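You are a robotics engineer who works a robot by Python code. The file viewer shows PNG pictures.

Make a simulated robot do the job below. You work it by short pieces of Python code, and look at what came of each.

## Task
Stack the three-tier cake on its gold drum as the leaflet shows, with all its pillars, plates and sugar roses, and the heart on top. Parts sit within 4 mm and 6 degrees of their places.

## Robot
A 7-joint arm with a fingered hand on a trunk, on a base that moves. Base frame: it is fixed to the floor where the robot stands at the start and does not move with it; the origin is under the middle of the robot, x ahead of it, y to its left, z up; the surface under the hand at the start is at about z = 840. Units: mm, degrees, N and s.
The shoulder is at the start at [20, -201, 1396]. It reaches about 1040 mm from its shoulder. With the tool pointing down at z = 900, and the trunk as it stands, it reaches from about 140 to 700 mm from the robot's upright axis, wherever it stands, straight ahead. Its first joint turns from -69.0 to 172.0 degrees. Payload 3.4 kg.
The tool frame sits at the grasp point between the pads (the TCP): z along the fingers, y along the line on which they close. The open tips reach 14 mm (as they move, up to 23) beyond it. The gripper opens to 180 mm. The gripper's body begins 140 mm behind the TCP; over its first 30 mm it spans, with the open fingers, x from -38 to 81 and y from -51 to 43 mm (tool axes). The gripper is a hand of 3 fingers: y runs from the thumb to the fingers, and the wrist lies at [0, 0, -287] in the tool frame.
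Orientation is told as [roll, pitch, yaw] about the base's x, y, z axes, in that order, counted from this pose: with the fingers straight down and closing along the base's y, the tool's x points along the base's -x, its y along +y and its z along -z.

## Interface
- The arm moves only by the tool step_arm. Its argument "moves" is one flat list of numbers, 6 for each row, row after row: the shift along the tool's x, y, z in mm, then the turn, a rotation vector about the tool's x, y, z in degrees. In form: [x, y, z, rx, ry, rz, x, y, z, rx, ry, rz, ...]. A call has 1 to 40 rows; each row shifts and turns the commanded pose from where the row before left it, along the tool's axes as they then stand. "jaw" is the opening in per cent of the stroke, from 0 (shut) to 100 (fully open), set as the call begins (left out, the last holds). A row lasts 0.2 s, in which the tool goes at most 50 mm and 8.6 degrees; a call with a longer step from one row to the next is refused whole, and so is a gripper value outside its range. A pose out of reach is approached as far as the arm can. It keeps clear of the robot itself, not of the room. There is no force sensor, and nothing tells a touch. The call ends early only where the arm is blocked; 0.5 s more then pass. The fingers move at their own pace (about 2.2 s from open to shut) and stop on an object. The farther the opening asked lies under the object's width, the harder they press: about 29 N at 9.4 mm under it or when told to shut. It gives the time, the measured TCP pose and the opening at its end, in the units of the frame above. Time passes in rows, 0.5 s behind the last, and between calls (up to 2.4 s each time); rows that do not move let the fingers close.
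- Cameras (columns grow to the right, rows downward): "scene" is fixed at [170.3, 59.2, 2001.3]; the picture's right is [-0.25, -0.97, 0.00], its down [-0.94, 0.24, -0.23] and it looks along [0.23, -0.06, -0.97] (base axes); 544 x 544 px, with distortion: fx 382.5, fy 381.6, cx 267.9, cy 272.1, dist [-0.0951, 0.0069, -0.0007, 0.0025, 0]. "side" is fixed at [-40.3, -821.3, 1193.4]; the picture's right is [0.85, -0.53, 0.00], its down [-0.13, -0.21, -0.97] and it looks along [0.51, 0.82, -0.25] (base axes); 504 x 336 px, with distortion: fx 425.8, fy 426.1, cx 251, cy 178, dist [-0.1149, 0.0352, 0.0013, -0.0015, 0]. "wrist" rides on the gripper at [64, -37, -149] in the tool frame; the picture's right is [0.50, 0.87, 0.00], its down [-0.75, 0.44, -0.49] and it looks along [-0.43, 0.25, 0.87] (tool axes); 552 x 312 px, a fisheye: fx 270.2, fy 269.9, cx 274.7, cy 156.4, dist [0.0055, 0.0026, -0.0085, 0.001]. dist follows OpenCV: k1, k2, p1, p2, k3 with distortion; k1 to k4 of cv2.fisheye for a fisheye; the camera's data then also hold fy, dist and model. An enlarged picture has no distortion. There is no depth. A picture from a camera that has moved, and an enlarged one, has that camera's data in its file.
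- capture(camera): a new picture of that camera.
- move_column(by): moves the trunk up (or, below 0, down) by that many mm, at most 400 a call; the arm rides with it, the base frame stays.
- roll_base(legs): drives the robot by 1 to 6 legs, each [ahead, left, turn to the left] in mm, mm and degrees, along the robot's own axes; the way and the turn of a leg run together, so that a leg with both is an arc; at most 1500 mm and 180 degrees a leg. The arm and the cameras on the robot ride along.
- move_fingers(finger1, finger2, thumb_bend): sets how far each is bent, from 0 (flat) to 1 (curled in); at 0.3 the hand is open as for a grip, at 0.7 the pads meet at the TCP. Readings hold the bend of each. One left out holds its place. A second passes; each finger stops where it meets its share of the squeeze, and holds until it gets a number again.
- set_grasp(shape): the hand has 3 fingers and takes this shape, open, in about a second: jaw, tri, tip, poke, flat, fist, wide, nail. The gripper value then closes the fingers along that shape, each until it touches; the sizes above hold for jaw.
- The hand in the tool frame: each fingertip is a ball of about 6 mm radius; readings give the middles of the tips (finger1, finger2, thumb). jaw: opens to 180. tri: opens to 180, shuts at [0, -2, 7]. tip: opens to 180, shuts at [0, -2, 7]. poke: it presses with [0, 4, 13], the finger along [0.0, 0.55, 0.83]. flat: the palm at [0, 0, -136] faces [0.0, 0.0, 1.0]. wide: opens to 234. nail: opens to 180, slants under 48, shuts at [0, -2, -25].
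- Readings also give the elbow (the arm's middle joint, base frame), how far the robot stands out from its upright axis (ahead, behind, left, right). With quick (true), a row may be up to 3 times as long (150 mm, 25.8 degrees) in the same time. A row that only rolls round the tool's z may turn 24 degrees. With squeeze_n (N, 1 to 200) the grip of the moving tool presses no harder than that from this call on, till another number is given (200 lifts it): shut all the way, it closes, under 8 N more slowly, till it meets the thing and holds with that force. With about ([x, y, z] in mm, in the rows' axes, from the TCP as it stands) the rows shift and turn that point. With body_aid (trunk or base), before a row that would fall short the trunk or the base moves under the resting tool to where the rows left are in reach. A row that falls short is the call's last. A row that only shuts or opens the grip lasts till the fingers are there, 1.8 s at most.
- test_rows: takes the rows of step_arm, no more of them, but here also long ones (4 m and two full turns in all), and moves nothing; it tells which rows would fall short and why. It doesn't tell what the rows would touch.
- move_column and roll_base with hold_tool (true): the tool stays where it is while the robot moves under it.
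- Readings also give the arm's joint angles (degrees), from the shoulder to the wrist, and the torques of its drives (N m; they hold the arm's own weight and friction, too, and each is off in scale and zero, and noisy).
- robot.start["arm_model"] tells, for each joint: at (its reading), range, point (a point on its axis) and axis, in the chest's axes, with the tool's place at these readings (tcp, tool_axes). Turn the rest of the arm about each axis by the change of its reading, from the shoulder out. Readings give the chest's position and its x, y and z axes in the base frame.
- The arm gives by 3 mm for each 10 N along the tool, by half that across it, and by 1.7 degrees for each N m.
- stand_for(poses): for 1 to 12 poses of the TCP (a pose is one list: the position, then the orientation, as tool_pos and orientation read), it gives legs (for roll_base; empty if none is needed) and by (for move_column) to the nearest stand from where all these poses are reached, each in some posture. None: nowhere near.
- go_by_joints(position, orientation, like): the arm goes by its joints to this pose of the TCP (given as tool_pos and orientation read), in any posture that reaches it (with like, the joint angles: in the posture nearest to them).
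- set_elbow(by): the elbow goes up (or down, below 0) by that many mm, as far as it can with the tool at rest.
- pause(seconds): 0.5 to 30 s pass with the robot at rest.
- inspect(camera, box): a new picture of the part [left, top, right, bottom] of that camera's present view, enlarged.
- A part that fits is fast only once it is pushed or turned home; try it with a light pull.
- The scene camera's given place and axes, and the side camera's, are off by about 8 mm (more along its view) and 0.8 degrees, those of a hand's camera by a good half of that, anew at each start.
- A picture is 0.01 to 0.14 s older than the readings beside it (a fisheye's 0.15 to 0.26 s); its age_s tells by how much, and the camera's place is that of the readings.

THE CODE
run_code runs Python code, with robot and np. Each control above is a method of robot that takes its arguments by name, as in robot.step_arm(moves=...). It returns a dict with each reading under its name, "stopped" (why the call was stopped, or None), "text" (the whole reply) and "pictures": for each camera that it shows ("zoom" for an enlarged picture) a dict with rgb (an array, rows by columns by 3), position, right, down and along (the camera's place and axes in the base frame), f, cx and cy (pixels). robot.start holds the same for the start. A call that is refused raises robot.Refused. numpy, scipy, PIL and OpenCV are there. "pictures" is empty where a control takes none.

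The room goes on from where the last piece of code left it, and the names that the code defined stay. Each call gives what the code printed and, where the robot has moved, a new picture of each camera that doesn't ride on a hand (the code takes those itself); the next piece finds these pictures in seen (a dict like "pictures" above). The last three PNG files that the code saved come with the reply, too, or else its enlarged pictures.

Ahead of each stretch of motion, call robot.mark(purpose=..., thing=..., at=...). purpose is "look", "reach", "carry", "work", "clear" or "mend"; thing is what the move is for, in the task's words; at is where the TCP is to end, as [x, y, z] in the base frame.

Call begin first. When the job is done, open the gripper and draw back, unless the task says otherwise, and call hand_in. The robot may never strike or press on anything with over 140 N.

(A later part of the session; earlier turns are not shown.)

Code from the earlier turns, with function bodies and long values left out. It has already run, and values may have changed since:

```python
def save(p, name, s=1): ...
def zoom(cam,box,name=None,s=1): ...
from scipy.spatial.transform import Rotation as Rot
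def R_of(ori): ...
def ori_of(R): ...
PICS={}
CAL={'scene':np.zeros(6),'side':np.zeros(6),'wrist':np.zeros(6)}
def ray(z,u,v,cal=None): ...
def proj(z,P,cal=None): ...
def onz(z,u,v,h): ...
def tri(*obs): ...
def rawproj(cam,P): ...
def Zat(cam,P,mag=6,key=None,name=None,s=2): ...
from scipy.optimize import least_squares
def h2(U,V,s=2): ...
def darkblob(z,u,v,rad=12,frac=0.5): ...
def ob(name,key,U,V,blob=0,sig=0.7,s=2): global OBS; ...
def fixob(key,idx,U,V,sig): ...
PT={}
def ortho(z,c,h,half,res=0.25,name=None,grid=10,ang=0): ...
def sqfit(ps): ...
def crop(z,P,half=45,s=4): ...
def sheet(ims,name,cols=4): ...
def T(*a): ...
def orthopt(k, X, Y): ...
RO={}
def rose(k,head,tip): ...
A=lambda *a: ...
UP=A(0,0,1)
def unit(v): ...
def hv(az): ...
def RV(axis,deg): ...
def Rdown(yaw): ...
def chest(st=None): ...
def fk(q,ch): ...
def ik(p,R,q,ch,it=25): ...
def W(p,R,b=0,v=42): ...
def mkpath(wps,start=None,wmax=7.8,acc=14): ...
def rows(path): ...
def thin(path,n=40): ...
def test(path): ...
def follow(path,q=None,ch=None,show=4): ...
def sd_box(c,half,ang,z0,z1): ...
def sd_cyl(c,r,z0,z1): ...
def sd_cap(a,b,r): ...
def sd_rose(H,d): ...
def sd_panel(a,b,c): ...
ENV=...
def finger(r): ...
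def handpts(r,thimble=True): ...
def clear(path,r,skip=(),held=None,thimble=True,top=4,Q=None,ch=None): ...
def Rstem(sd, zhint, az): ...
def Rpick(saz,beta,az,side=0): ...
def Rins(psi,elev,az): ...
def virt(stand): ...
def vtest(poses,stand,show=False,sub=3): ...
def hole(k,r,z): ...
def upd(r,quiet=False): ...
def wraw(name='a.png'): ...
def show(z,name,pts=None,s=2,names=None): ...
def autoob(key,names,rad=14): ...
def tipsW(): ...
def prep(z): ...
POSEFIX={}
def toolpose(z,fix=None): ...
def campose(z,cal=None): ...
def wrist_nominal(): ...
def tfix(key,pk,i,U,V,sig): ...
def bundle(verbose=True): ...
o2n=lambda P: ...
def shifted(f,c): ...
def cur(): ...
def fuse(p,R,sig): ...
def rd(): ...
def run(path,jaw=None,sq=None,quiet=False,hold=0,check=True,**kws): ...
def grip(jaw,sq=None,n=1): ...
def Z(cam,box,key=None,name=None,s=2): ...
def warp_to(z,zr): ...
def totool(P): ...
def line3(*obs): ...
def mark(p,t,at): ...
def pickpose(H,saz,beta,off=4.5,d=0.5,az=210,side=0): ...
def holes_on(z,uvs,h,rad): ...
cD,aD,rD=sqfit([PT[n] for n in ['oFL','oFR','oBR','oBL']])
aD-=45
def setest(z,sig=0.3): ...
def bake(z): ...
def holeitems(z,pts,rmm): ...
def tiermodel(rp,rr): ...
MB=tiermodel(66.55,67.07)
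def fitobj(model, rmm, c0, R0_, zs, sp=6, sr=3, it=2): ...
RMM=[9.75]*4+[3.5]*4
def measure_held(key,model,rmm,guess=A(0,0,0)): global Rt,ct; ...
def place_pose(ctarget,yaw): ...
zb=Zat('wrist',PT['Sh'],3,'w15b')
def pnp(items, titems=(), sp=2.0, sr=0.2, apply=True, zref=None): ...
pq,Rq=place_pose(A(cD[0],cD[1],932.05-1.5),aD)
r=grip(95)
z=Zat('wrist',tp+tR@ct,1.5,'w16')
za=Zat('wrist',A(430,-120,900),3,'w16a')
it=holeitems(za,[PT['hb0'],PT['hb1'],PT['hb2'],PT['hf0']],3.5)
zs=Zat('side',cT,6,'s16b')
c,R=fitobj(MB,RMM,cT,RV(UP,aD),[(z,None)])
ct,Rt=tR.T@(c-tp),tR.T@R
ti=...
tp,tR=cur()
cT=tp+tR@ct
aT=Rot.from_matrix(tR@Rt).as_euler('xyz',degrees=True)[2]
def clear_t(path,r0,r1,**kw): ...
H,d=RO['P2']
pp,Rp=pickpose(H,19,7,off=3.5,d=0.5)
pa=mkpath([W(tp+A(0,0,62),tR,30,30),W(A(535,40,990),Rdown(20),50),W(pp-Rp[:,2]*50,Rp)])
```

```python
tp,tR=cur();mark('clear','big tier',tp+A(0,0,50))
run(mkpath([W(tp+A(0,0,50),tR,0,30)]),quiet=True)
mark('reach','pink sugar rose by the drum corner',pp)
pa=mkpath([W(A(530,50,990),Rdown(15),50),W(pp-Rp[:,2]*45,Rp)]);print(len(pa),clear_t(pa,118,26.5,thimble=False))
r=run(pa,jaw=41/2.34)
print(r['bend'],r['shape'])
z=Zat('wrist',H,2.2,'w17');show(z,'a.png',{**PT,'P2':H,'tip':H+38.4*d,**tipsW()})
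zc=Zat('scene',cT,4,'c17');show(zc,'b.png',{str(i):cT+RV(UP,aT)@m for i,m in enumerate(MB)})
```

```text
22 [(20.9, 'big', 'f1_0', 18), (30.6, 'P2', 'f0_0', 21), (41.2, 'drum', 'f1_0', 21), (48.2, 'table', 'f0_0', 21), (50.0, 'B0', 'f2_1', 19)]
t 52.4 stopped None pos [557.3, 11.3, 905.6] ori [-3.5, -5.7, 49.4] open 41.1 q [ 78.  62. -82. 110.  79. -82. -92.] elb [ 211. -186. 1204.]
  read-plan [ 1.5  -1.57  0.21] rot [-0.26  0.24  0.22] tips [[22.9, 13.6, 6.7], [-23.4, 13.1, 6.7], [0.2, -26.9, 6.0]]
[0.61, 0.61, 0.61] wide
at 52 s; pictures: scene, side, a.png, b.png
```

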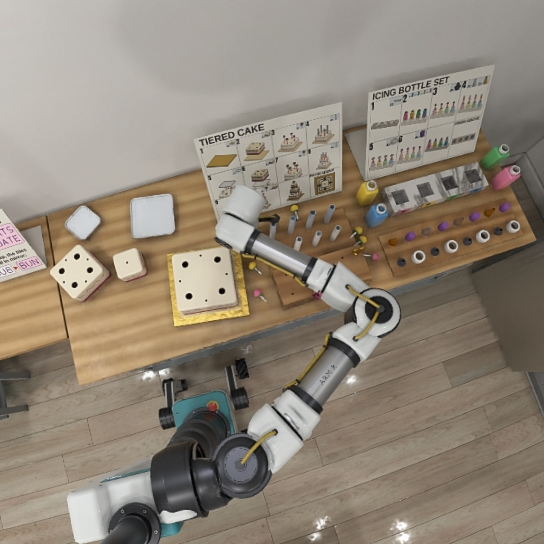

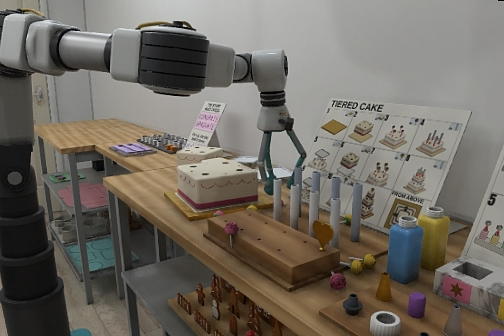

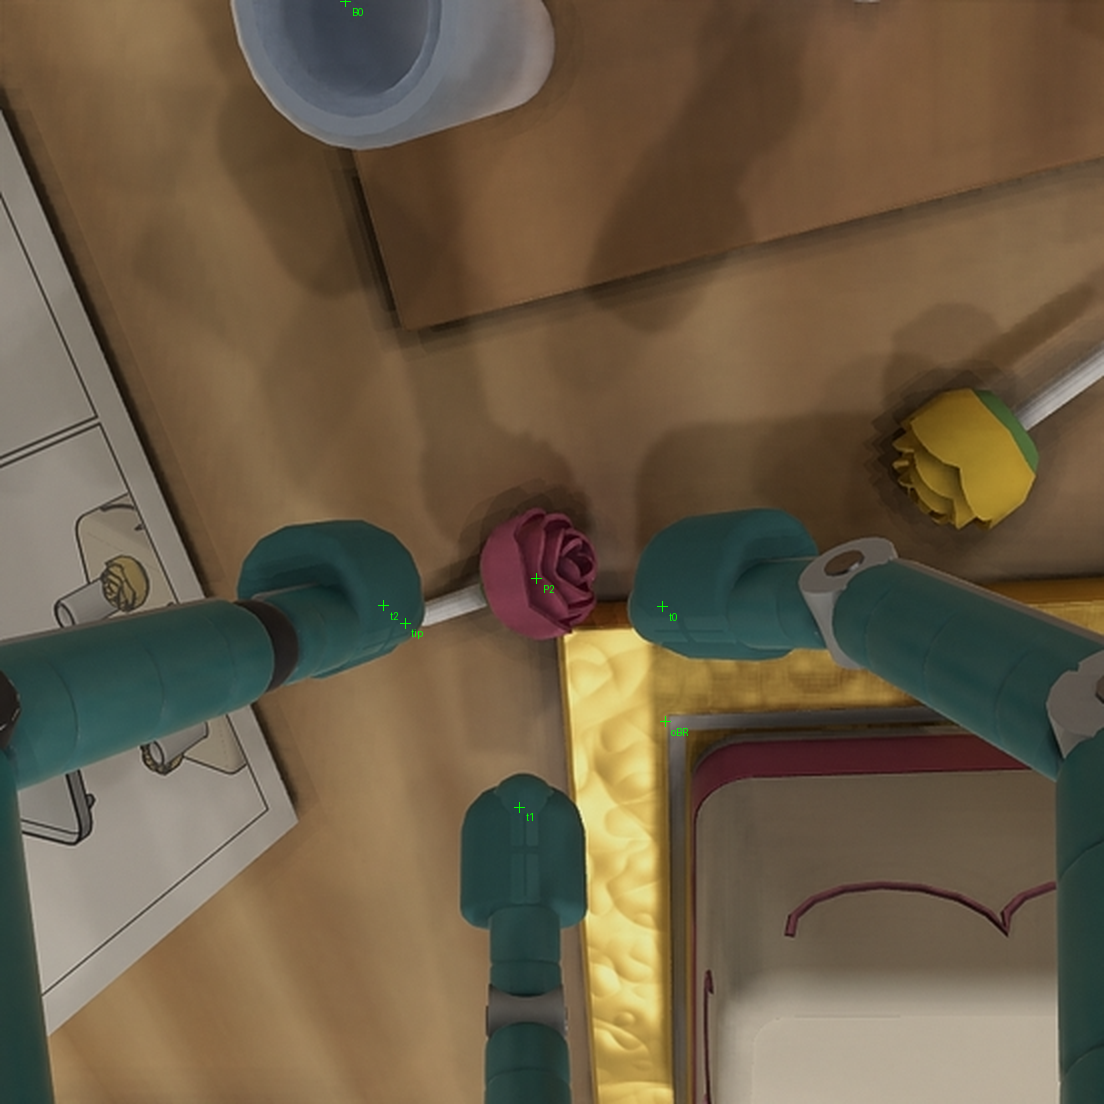

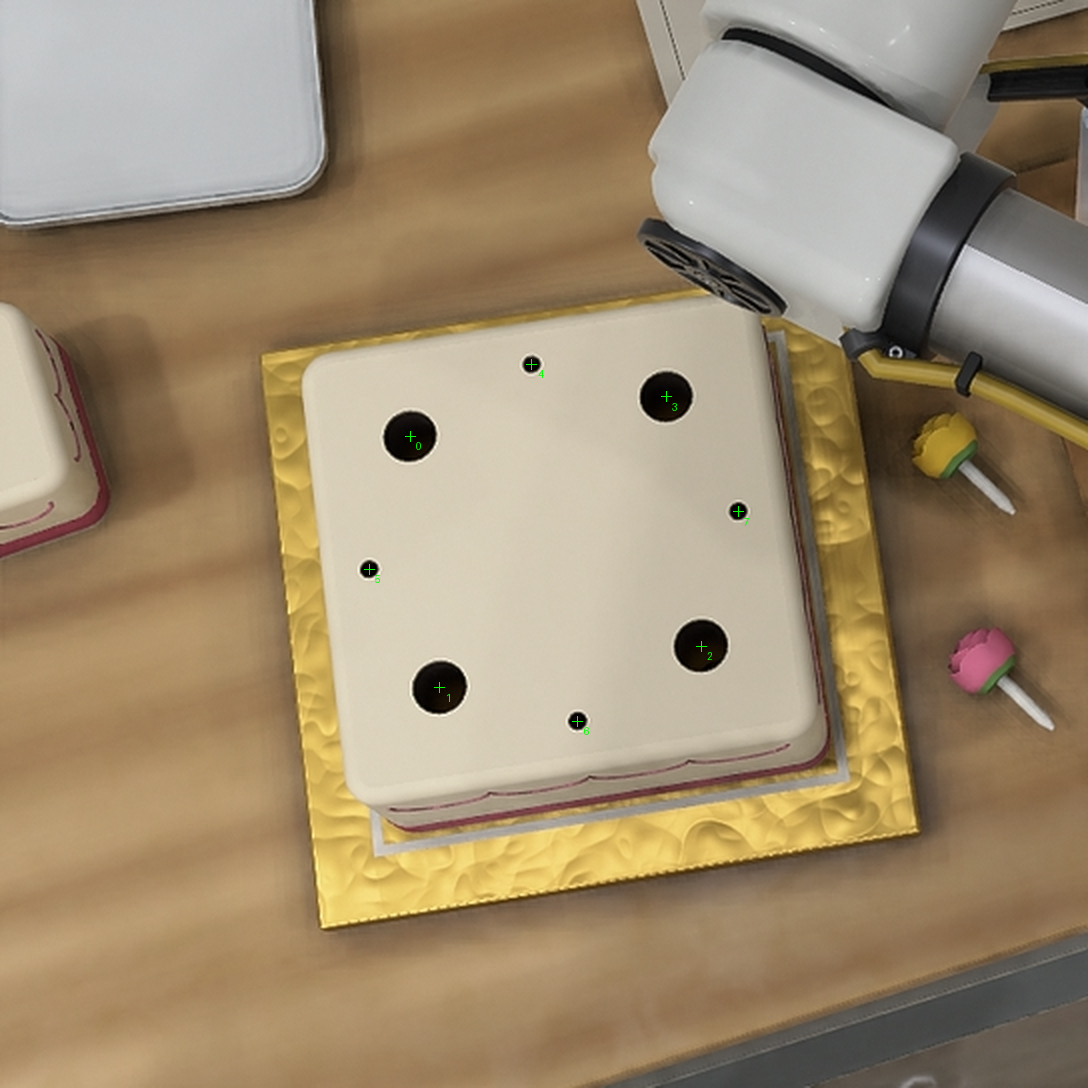

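```python
zs=Zat('side',cT,6,'s17');zc=Zat('scene',cT,6,'c17b')
cT,RT=fitobj(MB,RMM,cT,RV(UP,aT),[(zc,None),(zs,None)],sr=0.1);aT=Rot.from_matrix(RT).as_euler('xyz',degrees=True)[2]
HT={n:cT+RV(UP,aT)@MB[i] for i,n in enumerate(['pBL','pFL','pFR','pBR','far','left','front','right'])};print(HT)
H2=onz(z,*h2(539,574),H[2]);print(H2,H)
pp,Rp=pickpose(H2,19,7,off=3.5,d=0.5)
r=run(mkpath([W(pp-Rp[:,2]*18,Rp,8,25),W(pp,Rp,0,8)]))
z=Zat('wrist',pp+Rp[:,2]*7,3.5,'w18');show(z,'a.png',{**tipsW(),'H':H2})
```

```text
fit n 16 res px [0.1 0.1 0.1 0.1 0.  0.2 0.2 0.1 0.4 0.3 0.  0.2 0.1 0.1 0.  0.1] centre [455.27 152.83 931.99] rpy [-0.    0.01 -5.75]
{'pBL': array([506.8 , 194.94, 931.99]), 'pFL': array([413.16, 204.37, 931.99]), 'pFR': array([403.73, 110.73, 931.99]), 'pBR': array([497.38, 101.3 , 931.99]), 'far': array([522.  , 146.11, 931.99]), 'left': array([461.99, 219.57, 931.99]), 'front': array([388.54, 159.55, 931.99]), 'right': array([448.55,  86.1 , 931.99])}
[557.87  12.85 853.55] [558.48  13.8  853.55]
t 53.9 stopped None pos [560.8, 12.8, 861.5] ori [-3.5, -6.4, 49.2] open 41.1 q [ 76.  62. -86. 108.  76. -77. -92.] elb [ 211. -184. 1191.]
  read-plan [ 0.42 -0.91  0.77] rot [ 0.27 -0.21  0.02] tips [[22.9, 13.6, 6.7], [-23.4, 13.1, 6.7], [0.2, -26.9, 6.0]]
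at 54 s; pictures: scene, side, a.png
```

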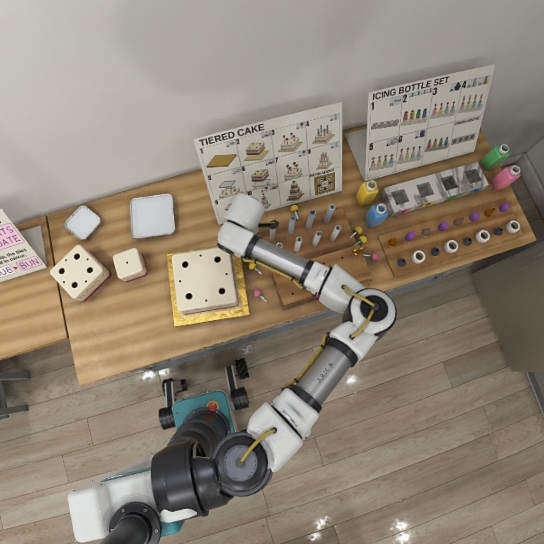

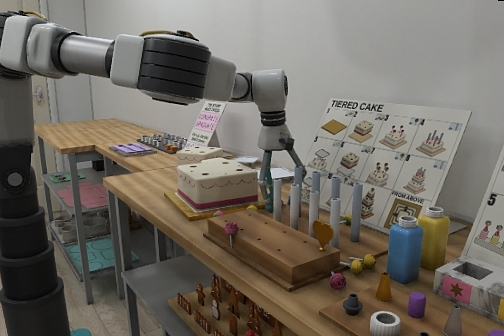

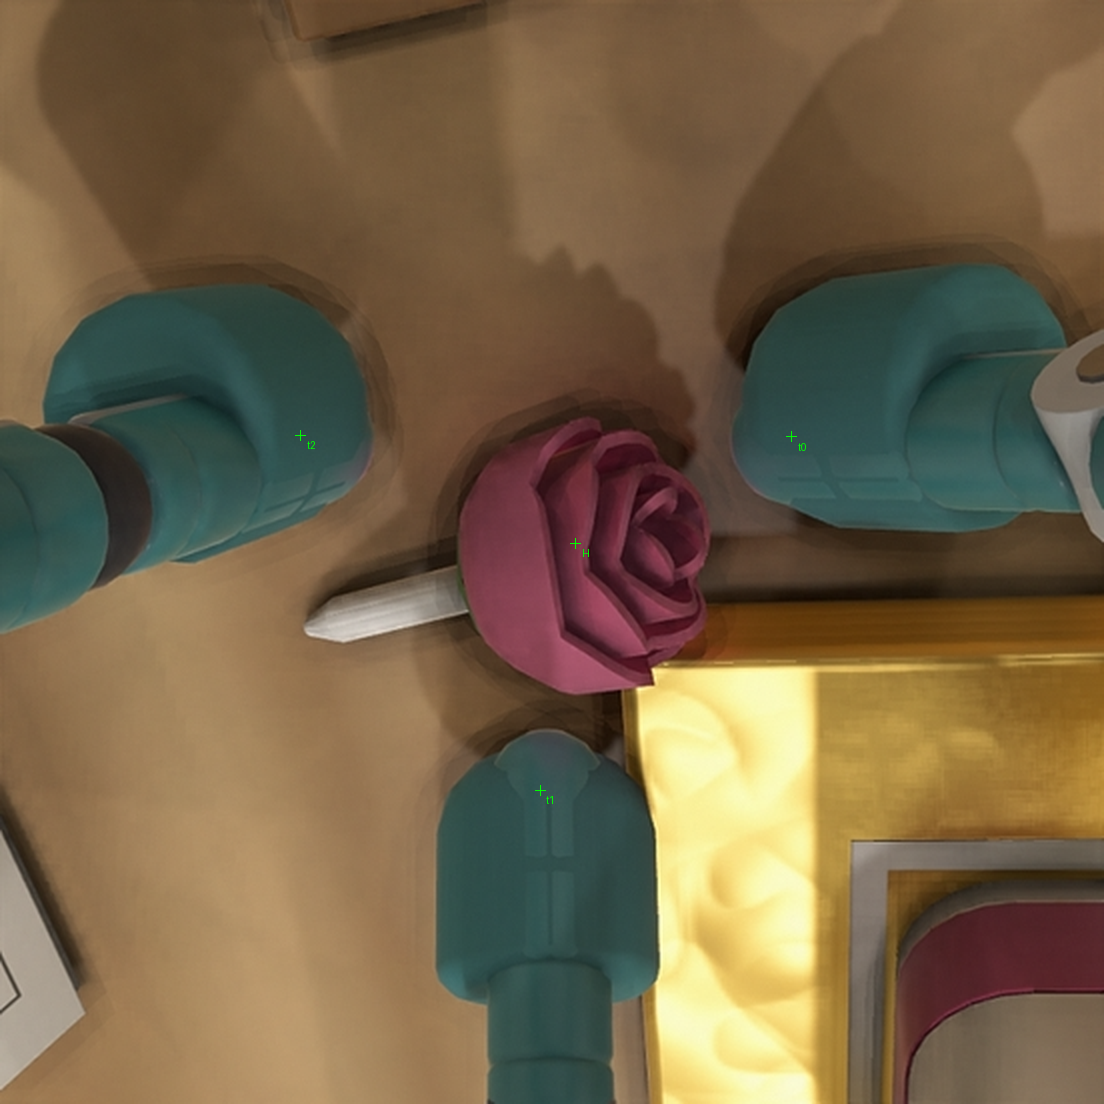

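```python
r=grip(0,8)
z=Zat('wrist',pp+Rp@A(-8,-5,10),4,'w19');show(z,'a.png',tipsW())
```

```text
grip: t 55.4 open 22.0 tips [[16.3, 8.9, 7.8], [-13.0, 7.2, 6.4], [-0.1, -14.7, 6.1]] pos [560.3, 13.1, 861.1] None
at 55 s; pictures: scene, side, a.png
```

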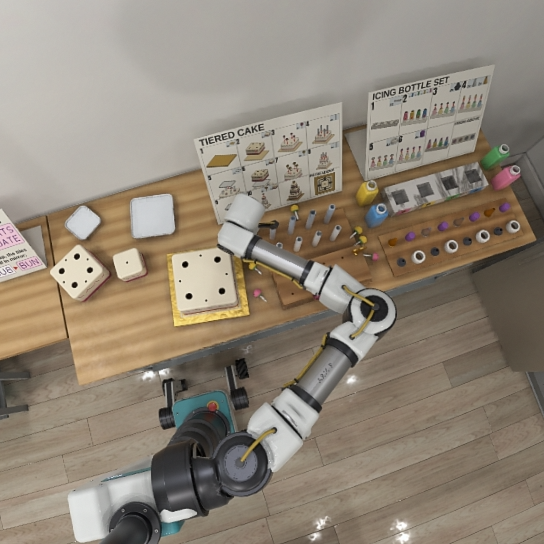

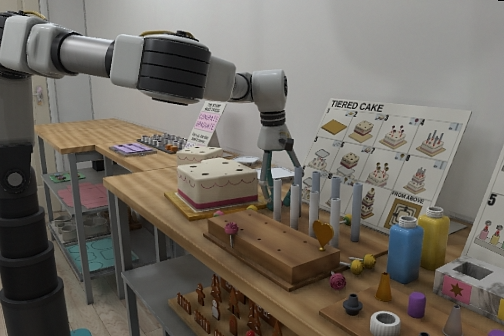

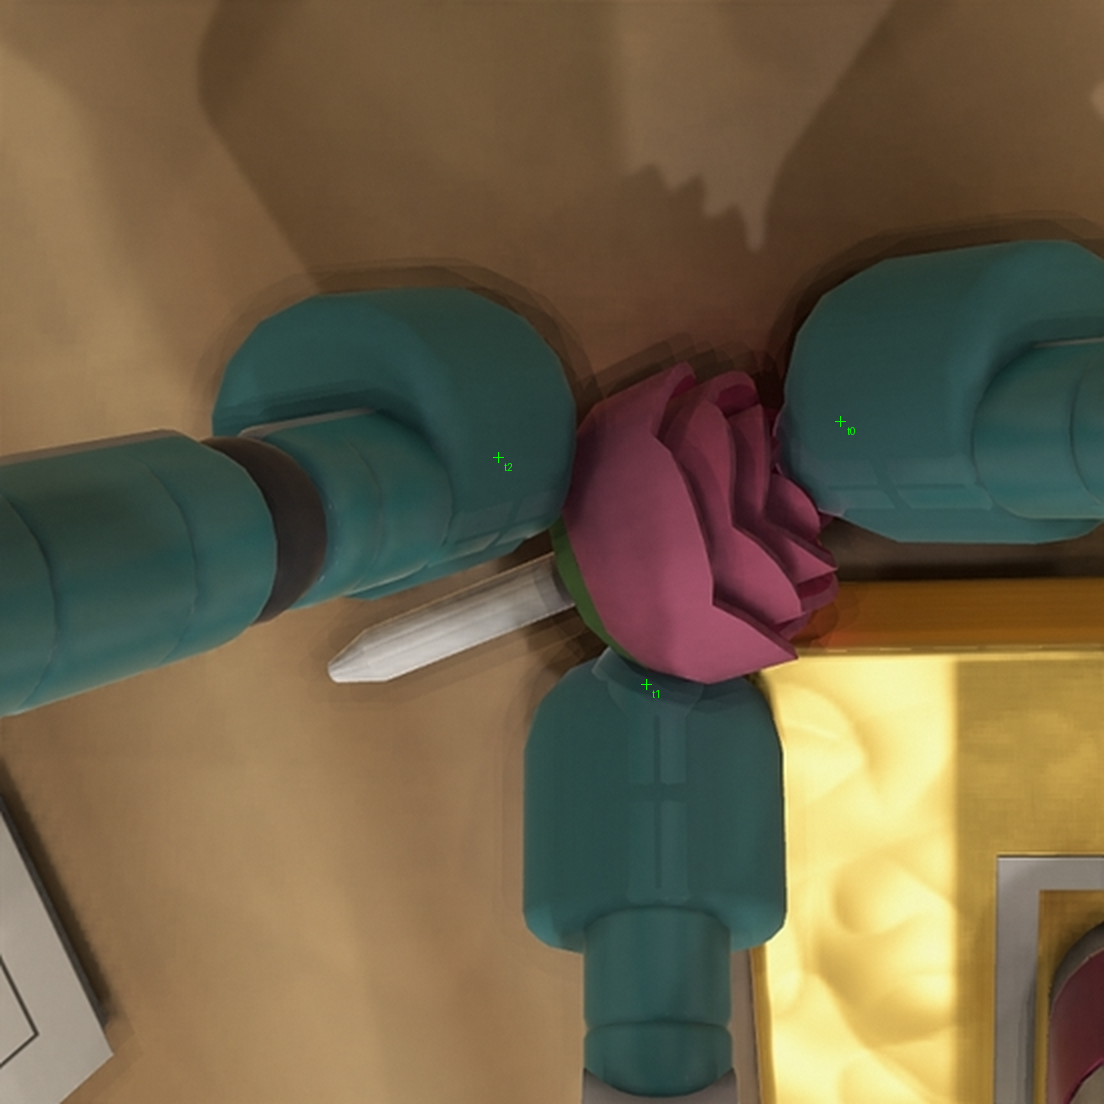

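```python
LR=38.3
def rosefit(tips,lines,heads=(),H0=A(2.4,2.3,5.5),sH=1.3):
    # tips/heads: (picture,U,V); lines: (picture,U,V) any point on the stem's axis. Result in the tool frame.
    def W_(z,P):
        tp,tR=toolpose(z) if z['cam']=='wrist' else z['pose'];return tp+tR@P
    def dirn(a,p): return hv(a)*np.cos(np.radians(p))+UP*np.sin(np.radians(p))
    def res(x):
        H=x[:3];d=dirn(x[3],x[4]);o=[]
        for z,U,V in tips: o+=list((proj(z,W_(z,H+LR*d))-h2(U,V))/1.0)
        for z,U,V in heads: o+=list((proj(z,W_(z,H))-h2(U,V))/4)
        for z,U,V in lines:
            a=proj(z,W_(z,H));b=proj(z,W_(z,H+LR*d));t=unit(b-a);q=np.array(h2(U,V))-a;o.append((q[0]*t[1]-q[1]*t[0])/0.7)
        return np.r_[o,(H-H0)/sH]
    s=least_squares(res,np.r_[H0,210,10]);x=s.x;d=dirn(x[3],x[4])
    print('head',x[:3],'az %.1f pitch %.1f'%(x[3],x[4]),'tip',x[:3]+LR*d,'res',np.round(s.fun,1));return x[:3],d
rosefit([(PICS['w7'],273,690)],[(PICS['w7'],465,608)],[(PICS['w7'],585,556)])
rosefit([(PICS['w4'],257,720)],[(PICS['w4'],465,623)],[(PICS['w4'],580,567)])
Ht,dt=rosefit([(z,331,672)],[(z,565,582)],[(z,692,530)])
def inspose(hole,h,psi,lean=0):
    # tool pose with the stem tip h above the hole, stem upright but for a lean that raises the hand
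    ex=unit(UP-dt*dt[2]);Mt=np.array([dt,ex,np.cross(dt,ex)]).T
    Mw=np.array([-UP,hv(psi),np.cross(-UP,hv(psi))]).T
    R=RV(hv(psi+90),lean)@Mw@Mt.T
    return hole+UP*h-R@(Ht+LR*dt),R
def heldrose(): return [(Ht,13.2),(Ht+20*dt,2.6),(Ht+36*dt,2.6)]
tp,tR=cur()
for psi in (70,80):
    pi_,Ri=inspose(HT['left'],6,psi,3);print(psi,'elev',np.degrees(np.arcsin(-Ri[2,2])),clear([inspose(HT['left'],-12,psi,3)],16,thimble=False))
    pa=mkpath([W(tp+A(0,0,135),tR,55,35),W(pi_+A(0,-35,55),Ri,40),W(pi_,Ri,0,20)]);Q=follow(pa,show=5)
    print(len(pa),test(pa),clear(pa[2:],16,skip=('P2',),held=heldrose(),thimble=False,Q=Q[2:],top=5))
```

```text
head [3.04 2.1  5.81] az 209.9 pitch 10.6 tip [-29.59 -16.67  12.82] res [-0.  -0.  -0.1  0.2 -0.   0.5 -0.2  0.2]
head [1.15 3.07 4.77] az 211.1 pitch 2.7 tip [-31.61 -16.69   6.59] res [ 0.1  0.1  0.4  0.   0.2 -1.   0.6 -0.6]
head [2.27 2.74 5.32] az 211.0 pitch 12.3 tip [-29.8  -16.53  13.49] res [ 0.   0.1  0.1  0.3  0.1 -0.1  0.3 -0.1]
70 elev 15.312907140091085 [(0.9, 'big', 'f2_1', 0), (78.3, 'W0', 'wrist', 0), (80.7, 'drum', 'f2_1', 0), (84.3, 'block', 'wrist', 0)]
0 [560.  14. 861.] [ 76.  62. -86. 107.  77. -76. -92.] elb [ 211. -184. 1193.] 
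5 [554.  25. 994.] [ 88.  62. -80. 106.  93. -90. -87.] elb [ 218. -184. 1239.] 
10 [ 526.   70. 1007.] [ 87.  62. -77.  97. 115. -89. -66.] elb [ 216. -185. 1238.] 
15 [ 498.  116. 1017.] [ 80.  70. -75.  99. 134. -75. -45.] elb [ 168. -211. 1223.] 
20 [ 471.  162. 1026.] [ 68.  82. -74. 114. 150. -47. -28.] elb [  91. -236. 1223.] 
25 [460. 216. 974.] [ 55.  80. -72. 121. 156. -27. -29.] elb [  91. -234. 1200.] 
26 every row is in reach [(5.5, 'big', 'held', 23), (33.6, 'drum', 'held', 0), (43.3, 'table', 'held', 0), (52.8, 'B0', 'f2_2', 0), (57.1, 'Y1', 'f0_1', 0)]
80 elev 15.312907140091085 [(0.9, 'big', 'f2_1', 0), (41.9, 'W0', 'wrist', 0), (67.5, 'W1', 'wrist', 0), (75.6, 'B0', 'wrist', 0)]
0 [560.  14. 861.] [ 76.  62. -86. 107.  77. -76. -92.] elb [ 211. -184. 1193.] 
5 [553.  25. 994.] [ 88.  61. -80. 106.  93. -91. -88.] elb [ 221. -182. 1240.] 
10 [ 524.   74. 1008.] [ 88.  60. -78.  94. 117. -92. -67.] elb [ 228. -177. 1240.] 
15 [ 495.  122. 1018.] [ 81.  67. -76.  95. 136. -80. -45.] elb [ 188. -201. 1221.] 
20 [ 466.  171. 1026.] [ 68.  78. -73. 109. 154. -54. -28.] elb [ 112. -230. 1213.] 
24 [460. 216. 974.] [ 56.  75. -70. 113. 155. -42. -29.] elb [ 117. -225. 1185.] 
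25 every row is in reach [(5.5, 'big', 'held', 22), (33.8, 'drum', 'held', 0), (43.6, 'table', 'held', 0), (52.8, 'B0', 'f2_2', 0), (56.2, 'W0', 'wrist', 22)]
at 55 s; pictures: scene, side
```

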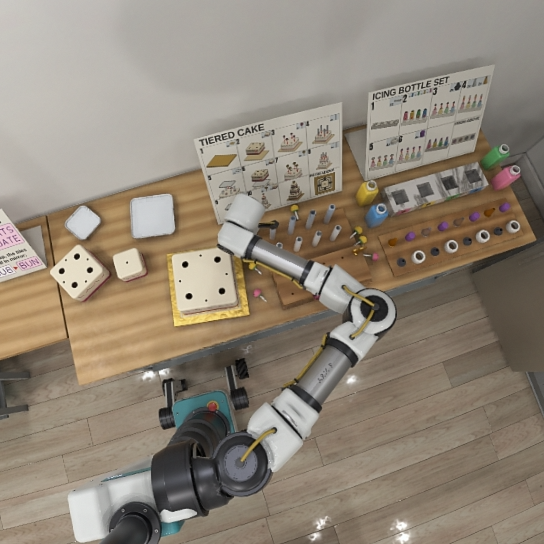

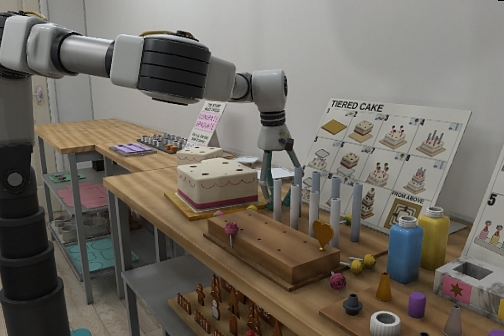

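```python
ENV.pop('P2')
pi_,Ri=inspose(HT['left'],7,80,3)
pa=mkpath([W(tp+A(0,0,135),tR,55,35),W(pi_+A(0,-35,55),Ri,40),W(pi_,Ri,0,20)])
mark('carry','pink sugar rose',inspose(HT['left'],-12,80,3)[0])
r=run(pa)
def heldpts():
    tp,tR=cur();return {'H':tp+tR@Ht,'tip':tp+tR@(Ht+LR*dt)}
def Zs(cam,P,mag,key):
    z=Zat(cam,P,mag,key);z['pose']=cur();return z
zw=Zs('wrist',HT['left']+A(0,0,15),3,'w20');show(zw,'a.png',{**heldpts(),**HT})
zs=Zs('side',HT['left']+A(0,0,15),6,'s20');show(zs,'b.png',{**heldpts(),**HT})
p=wraw('c.png')
```

```text
t 60.9 stopped None pos [461.6, 214.9, 974.0] ori [61.9, 55.6, -33.7] open 22.0 q [ 66.  76. -80. 114. 157. -40. -31.] elb [ 120. -226. 1196.]
  read-plan [ 1.47 -0.91 -1.4 ] rot [-0.14 -0.11  0.11] tips [[16.3, 8.9, 7.8], [-13.0, 7.2, 6.4], [0.0, -13.5, 5.4]]
mount [  64.77  -37.14 -149.12]
at 61 s; pictures: scene, side, a.png, b.png, c.png
```

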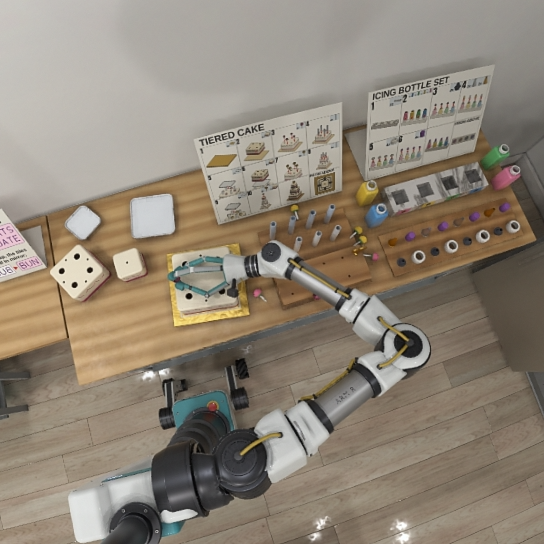

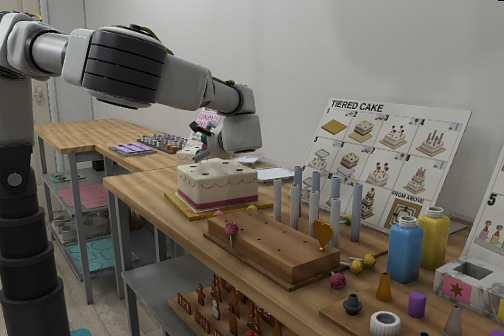

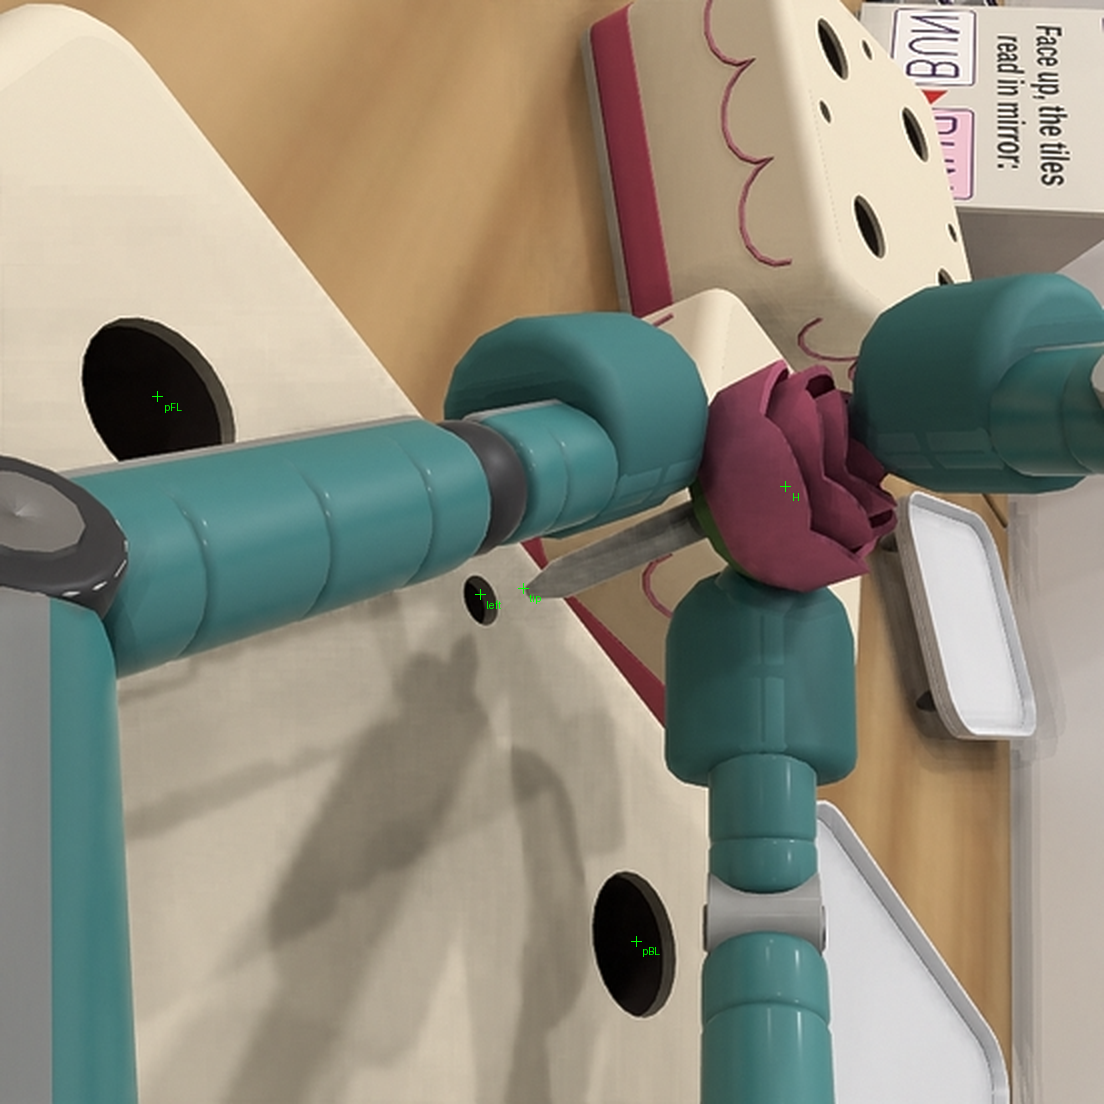

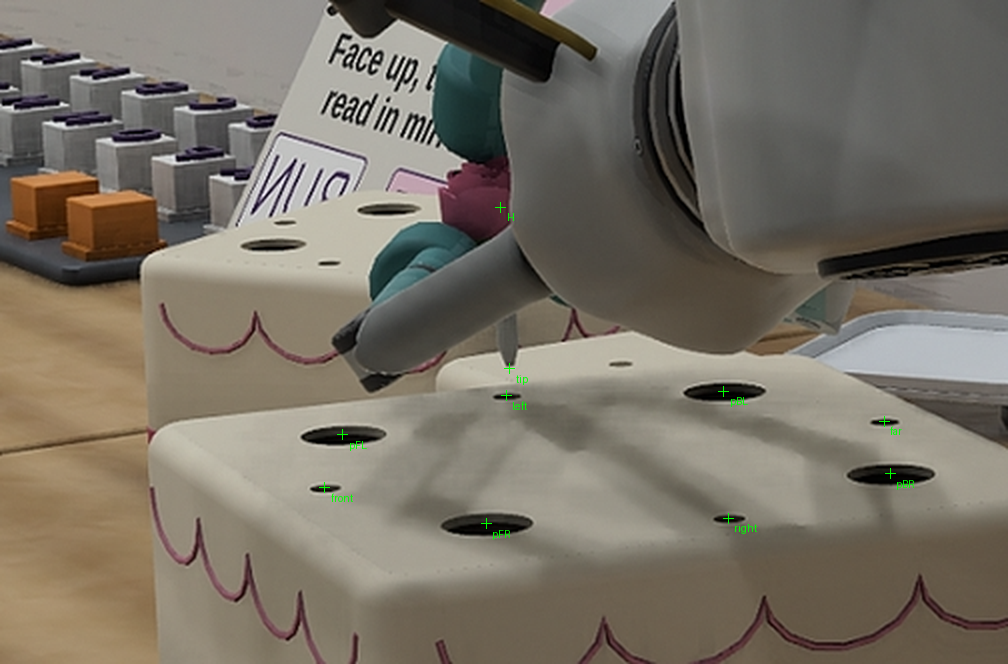

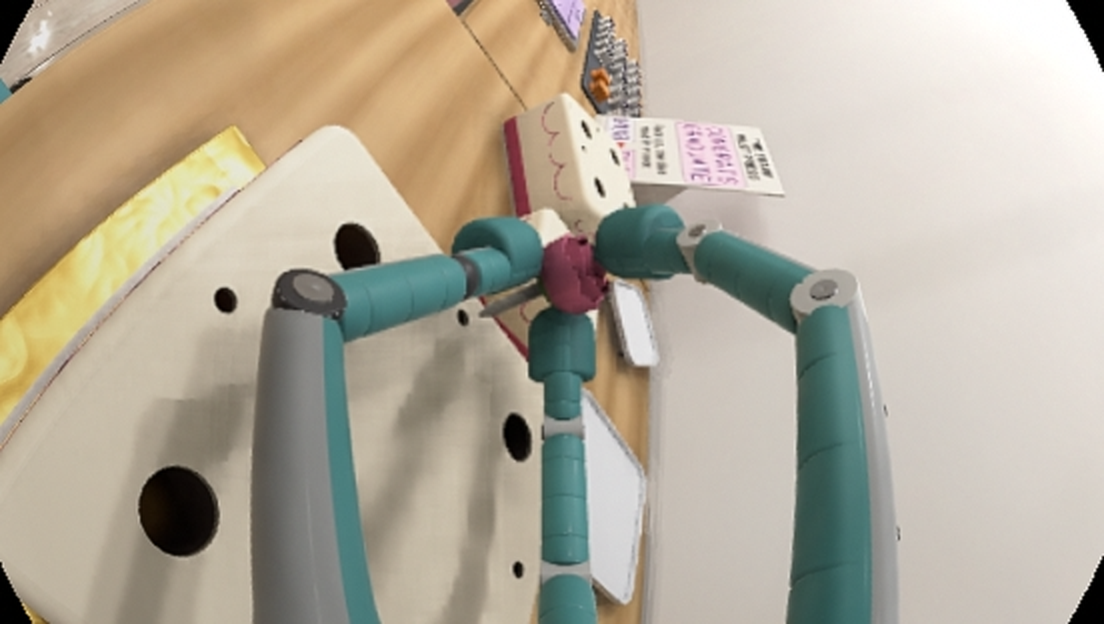

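```python
def holeitems(z,pts,rmm,frac=0.62):
    out=[]
    for P in pts:
        u,v=proj(z,P);o,Rc=campose(z);dep=(P-o)@Rc[:,2];rad=int(rmm*z['f']/max(dep,1)*1.35+5)
        if dep>0 and rad*0.7<u<z['rgb'].shape[1]-rad*0.7 and rad*0.7<v<z['rgb'].shape[0]-rad*0.7: out.append((z,P,*darkblob(z,u,v,rad,frac)))
    return out
zw2=Zs('wrist',HT['pFR']*0.6+HT['front']*0.4,2.5,'w20b');zw3=Zs('wrist',HT['far'],4,'w20c')
it=holeitems(zw,[HT['left']],3.5)+holeitems(zw,[HT['pBL']],9.75)+holeitems(zw2,[HT['front']],3.5)+holeitems(zw3,[HT['far']],3.5)
pnp(it);zs['pose']=cur()
Ht,dt=rosefit([(zw,526,592),(zs,509,366)],[(zw,698,524),(zs,506.5,322)],[(zw,787,482)])
print('tip - hole',heldpts()['tip']-HT['left'],'stem dir',cur()[1]@dt)
for h,l in ((-12,3),(-14,5),(-16,10),(-18,15)): print(h,l,clear([inspose(HT['left'],h,80,l)],16,thimble=False,top=1),clear([inspose(HT['left'],h,80,l)],23,thimble=False,top=1))
```

```text
pnp fix [-1.17 -0.62  1.18  0.06 -0.03 -0.01] res px [0.2 0.6 0.1 0.3] pose [459.84 214.84 976.04]
head [1.98 2.92 5.51] az 210.2 pitch 12.5 tip [-30.34 -15.89  13.79] res [-0.   0.1  0.1 -0.3 -0.2  0.8  0.3  0.1 -0.3  0.5  0. ]
tip - hole [ 0.66 -0.87  7.44] stem dir [ 0.01 -0.05 -1.  ]
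-12 3 [(1.7, 'big', 'f2_1', 0)] [(-0.8, 'big', 'f2_1', 0)]
-14 5 [(0.7, 'big', 'f2_1', 0)] [(-1.7, 'big', 'f2_1', 0)]
-16 10 [(1.2, 'big', 'f2_1', 0)] [(-1.0, 'big', 'f2_1', 0)]
-18 15 [(1.5, 'big', 'f2_1', 0)] [(-1.4, 'big', 'f2_0', 0)]
at 61 s; pictures: 296_zoom.png, 297_zoom.png
```

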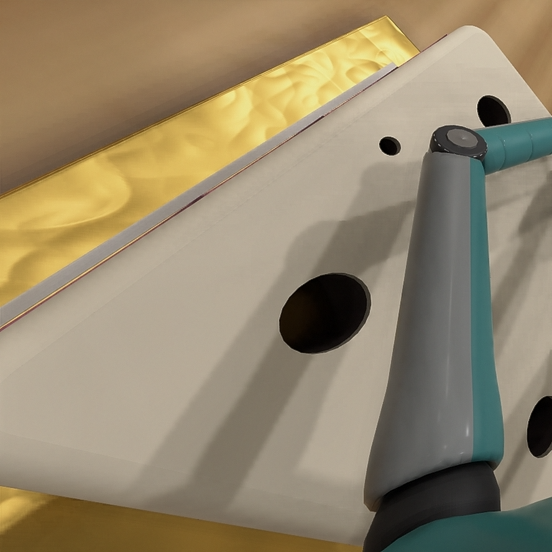

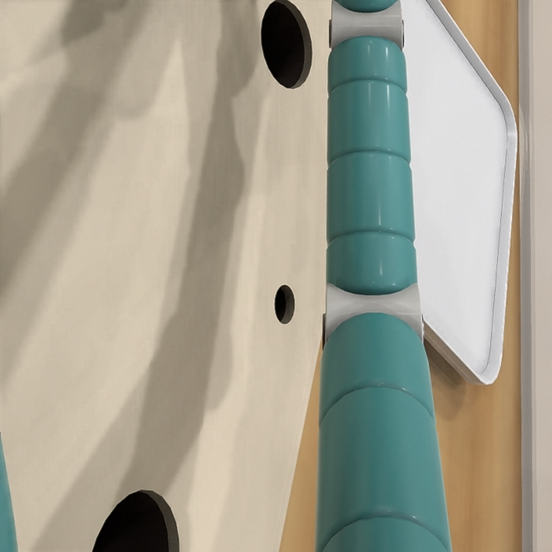

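```python
p1,R1=inspose(HT['left'],2.5,80,3);p2,R2=inspose(HT['left']-hv(80)*0.3,-12,80,3)
mark('carry','pink sugar rose',p2)
r=run(mkpath([W(p1,R1,1,4),W(p2,R2,0,5)]),check=False)
zw=Zs('wrist',HT['left']+A(0,0,10),3.5,'w21');show(zw,'a.png',{**heldpts(),**HT})
zs=Zs('side',HT['left']+A(0,0,15),6,'s21');show(zs,'b.png',{**heldpts(),**HT})
```

```text
t 62.5 stopped None pos [458.9, 214.3, 956.3] ori [60.7, 56.3, -35.2] open 22.1 q [ 64.  75. -80. 113. 157. -40. -32.] elb [ 126. -224. 1190.]
  read-plan [-0.81 -1.14 -0.34] rot [-0.26  0.06 -0.18] tips [[15.8, 10.2, 7.6], [-12.8, 9.5, 6.0], [0.0, -13.5, 5.4]]
at 62 s; pictures: scene, side, a.png, b.png
```

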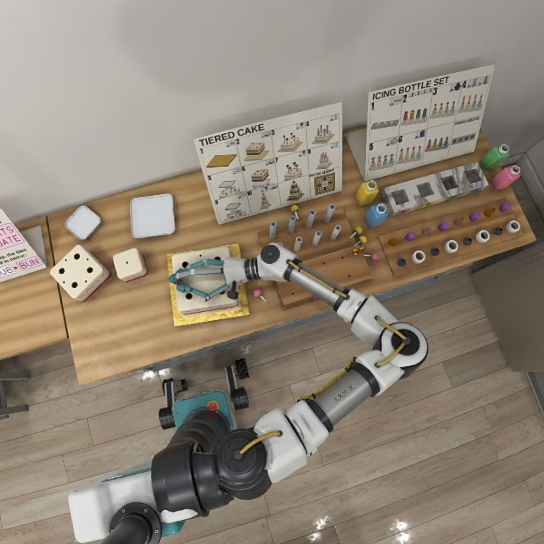

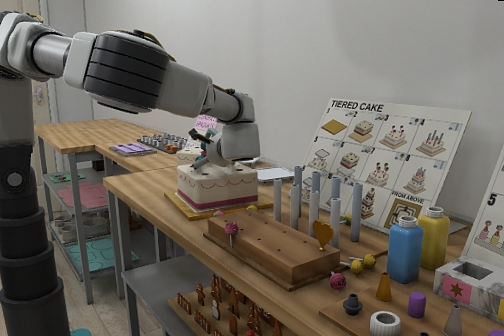

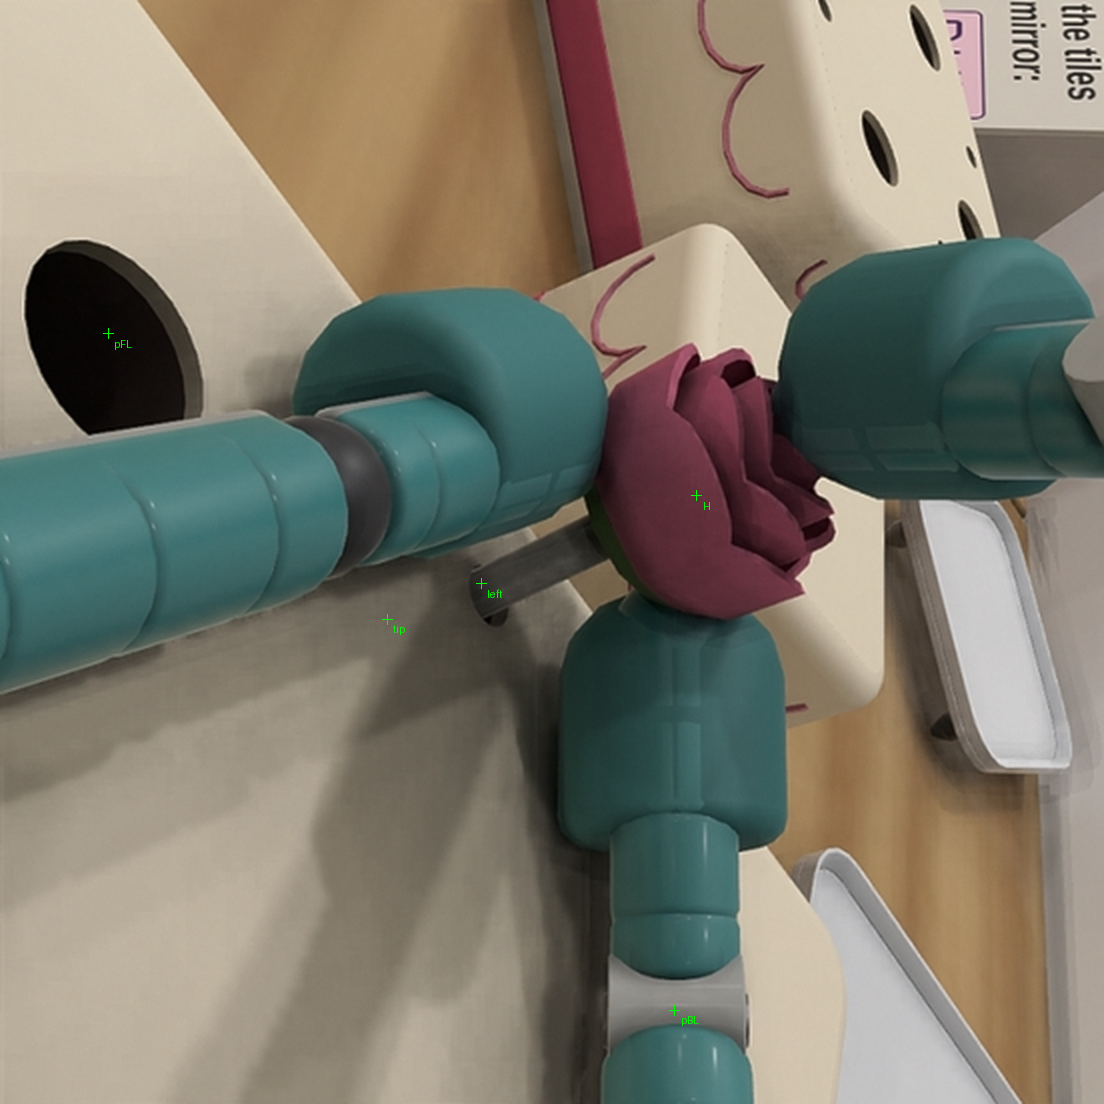

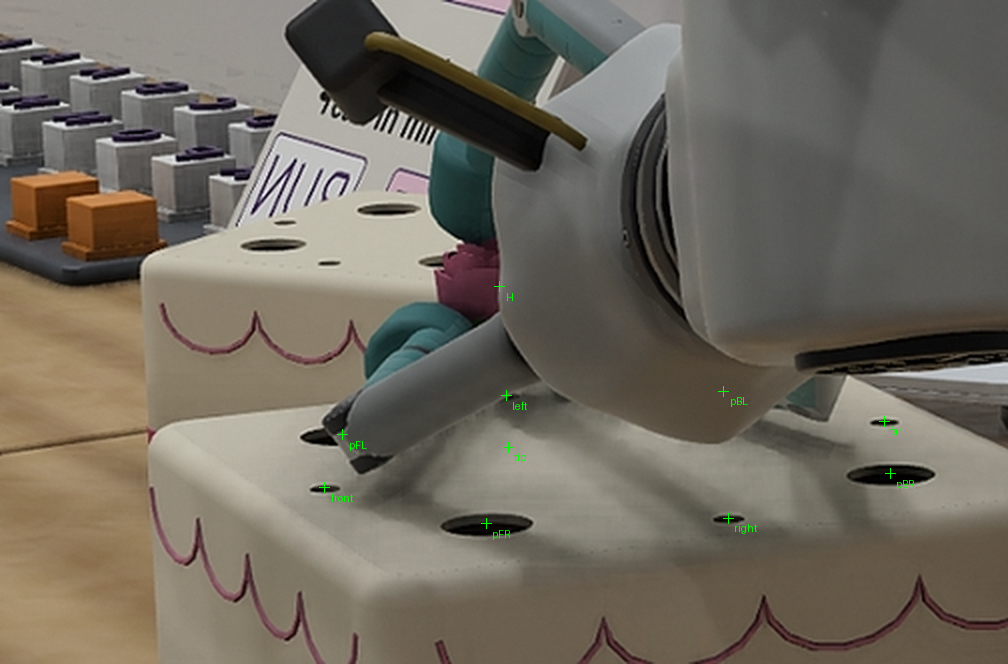

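```python
tp,tR=cur();mark('clear','pink sugar rose',tp+A(0.8,0,3))
r=run(mkpath([W(tp+A(0.8,0,3),tR,0,1.5)]),jaw=40/2.34,check=False,hold=1)
zw=Zs('wrist',HT['left']+A(0,0,10),3.5,'w22');show(zw,'a.png',{'seat':HT['left']+A(0,0,9),**HT})
zs=Zs('side',HT['left']+A(0,0,15),6,'s22');show(zs,'b.png',{'seat':HT['left']+A(0,0,9),**HT})
```

```text
t 63.7 stopped None pos [459.0, 216.1, 958.3] ori [60.6, 56.5, -35.2] open 39.9 q [ 64.  75. -80. 113. 157. -40. -31.] elb [ 125. -224. 1191.]
  read-plan [-1.36  0.78 -1.07] rot [-0.    0.18  0.01] tips [[23.1, 12.9, 7.0], [-22.1, 13.5, 6.8], [0.0, -25.7, 7.2]]
at 64 s; pictures: scene, side, a.png, b.png
```

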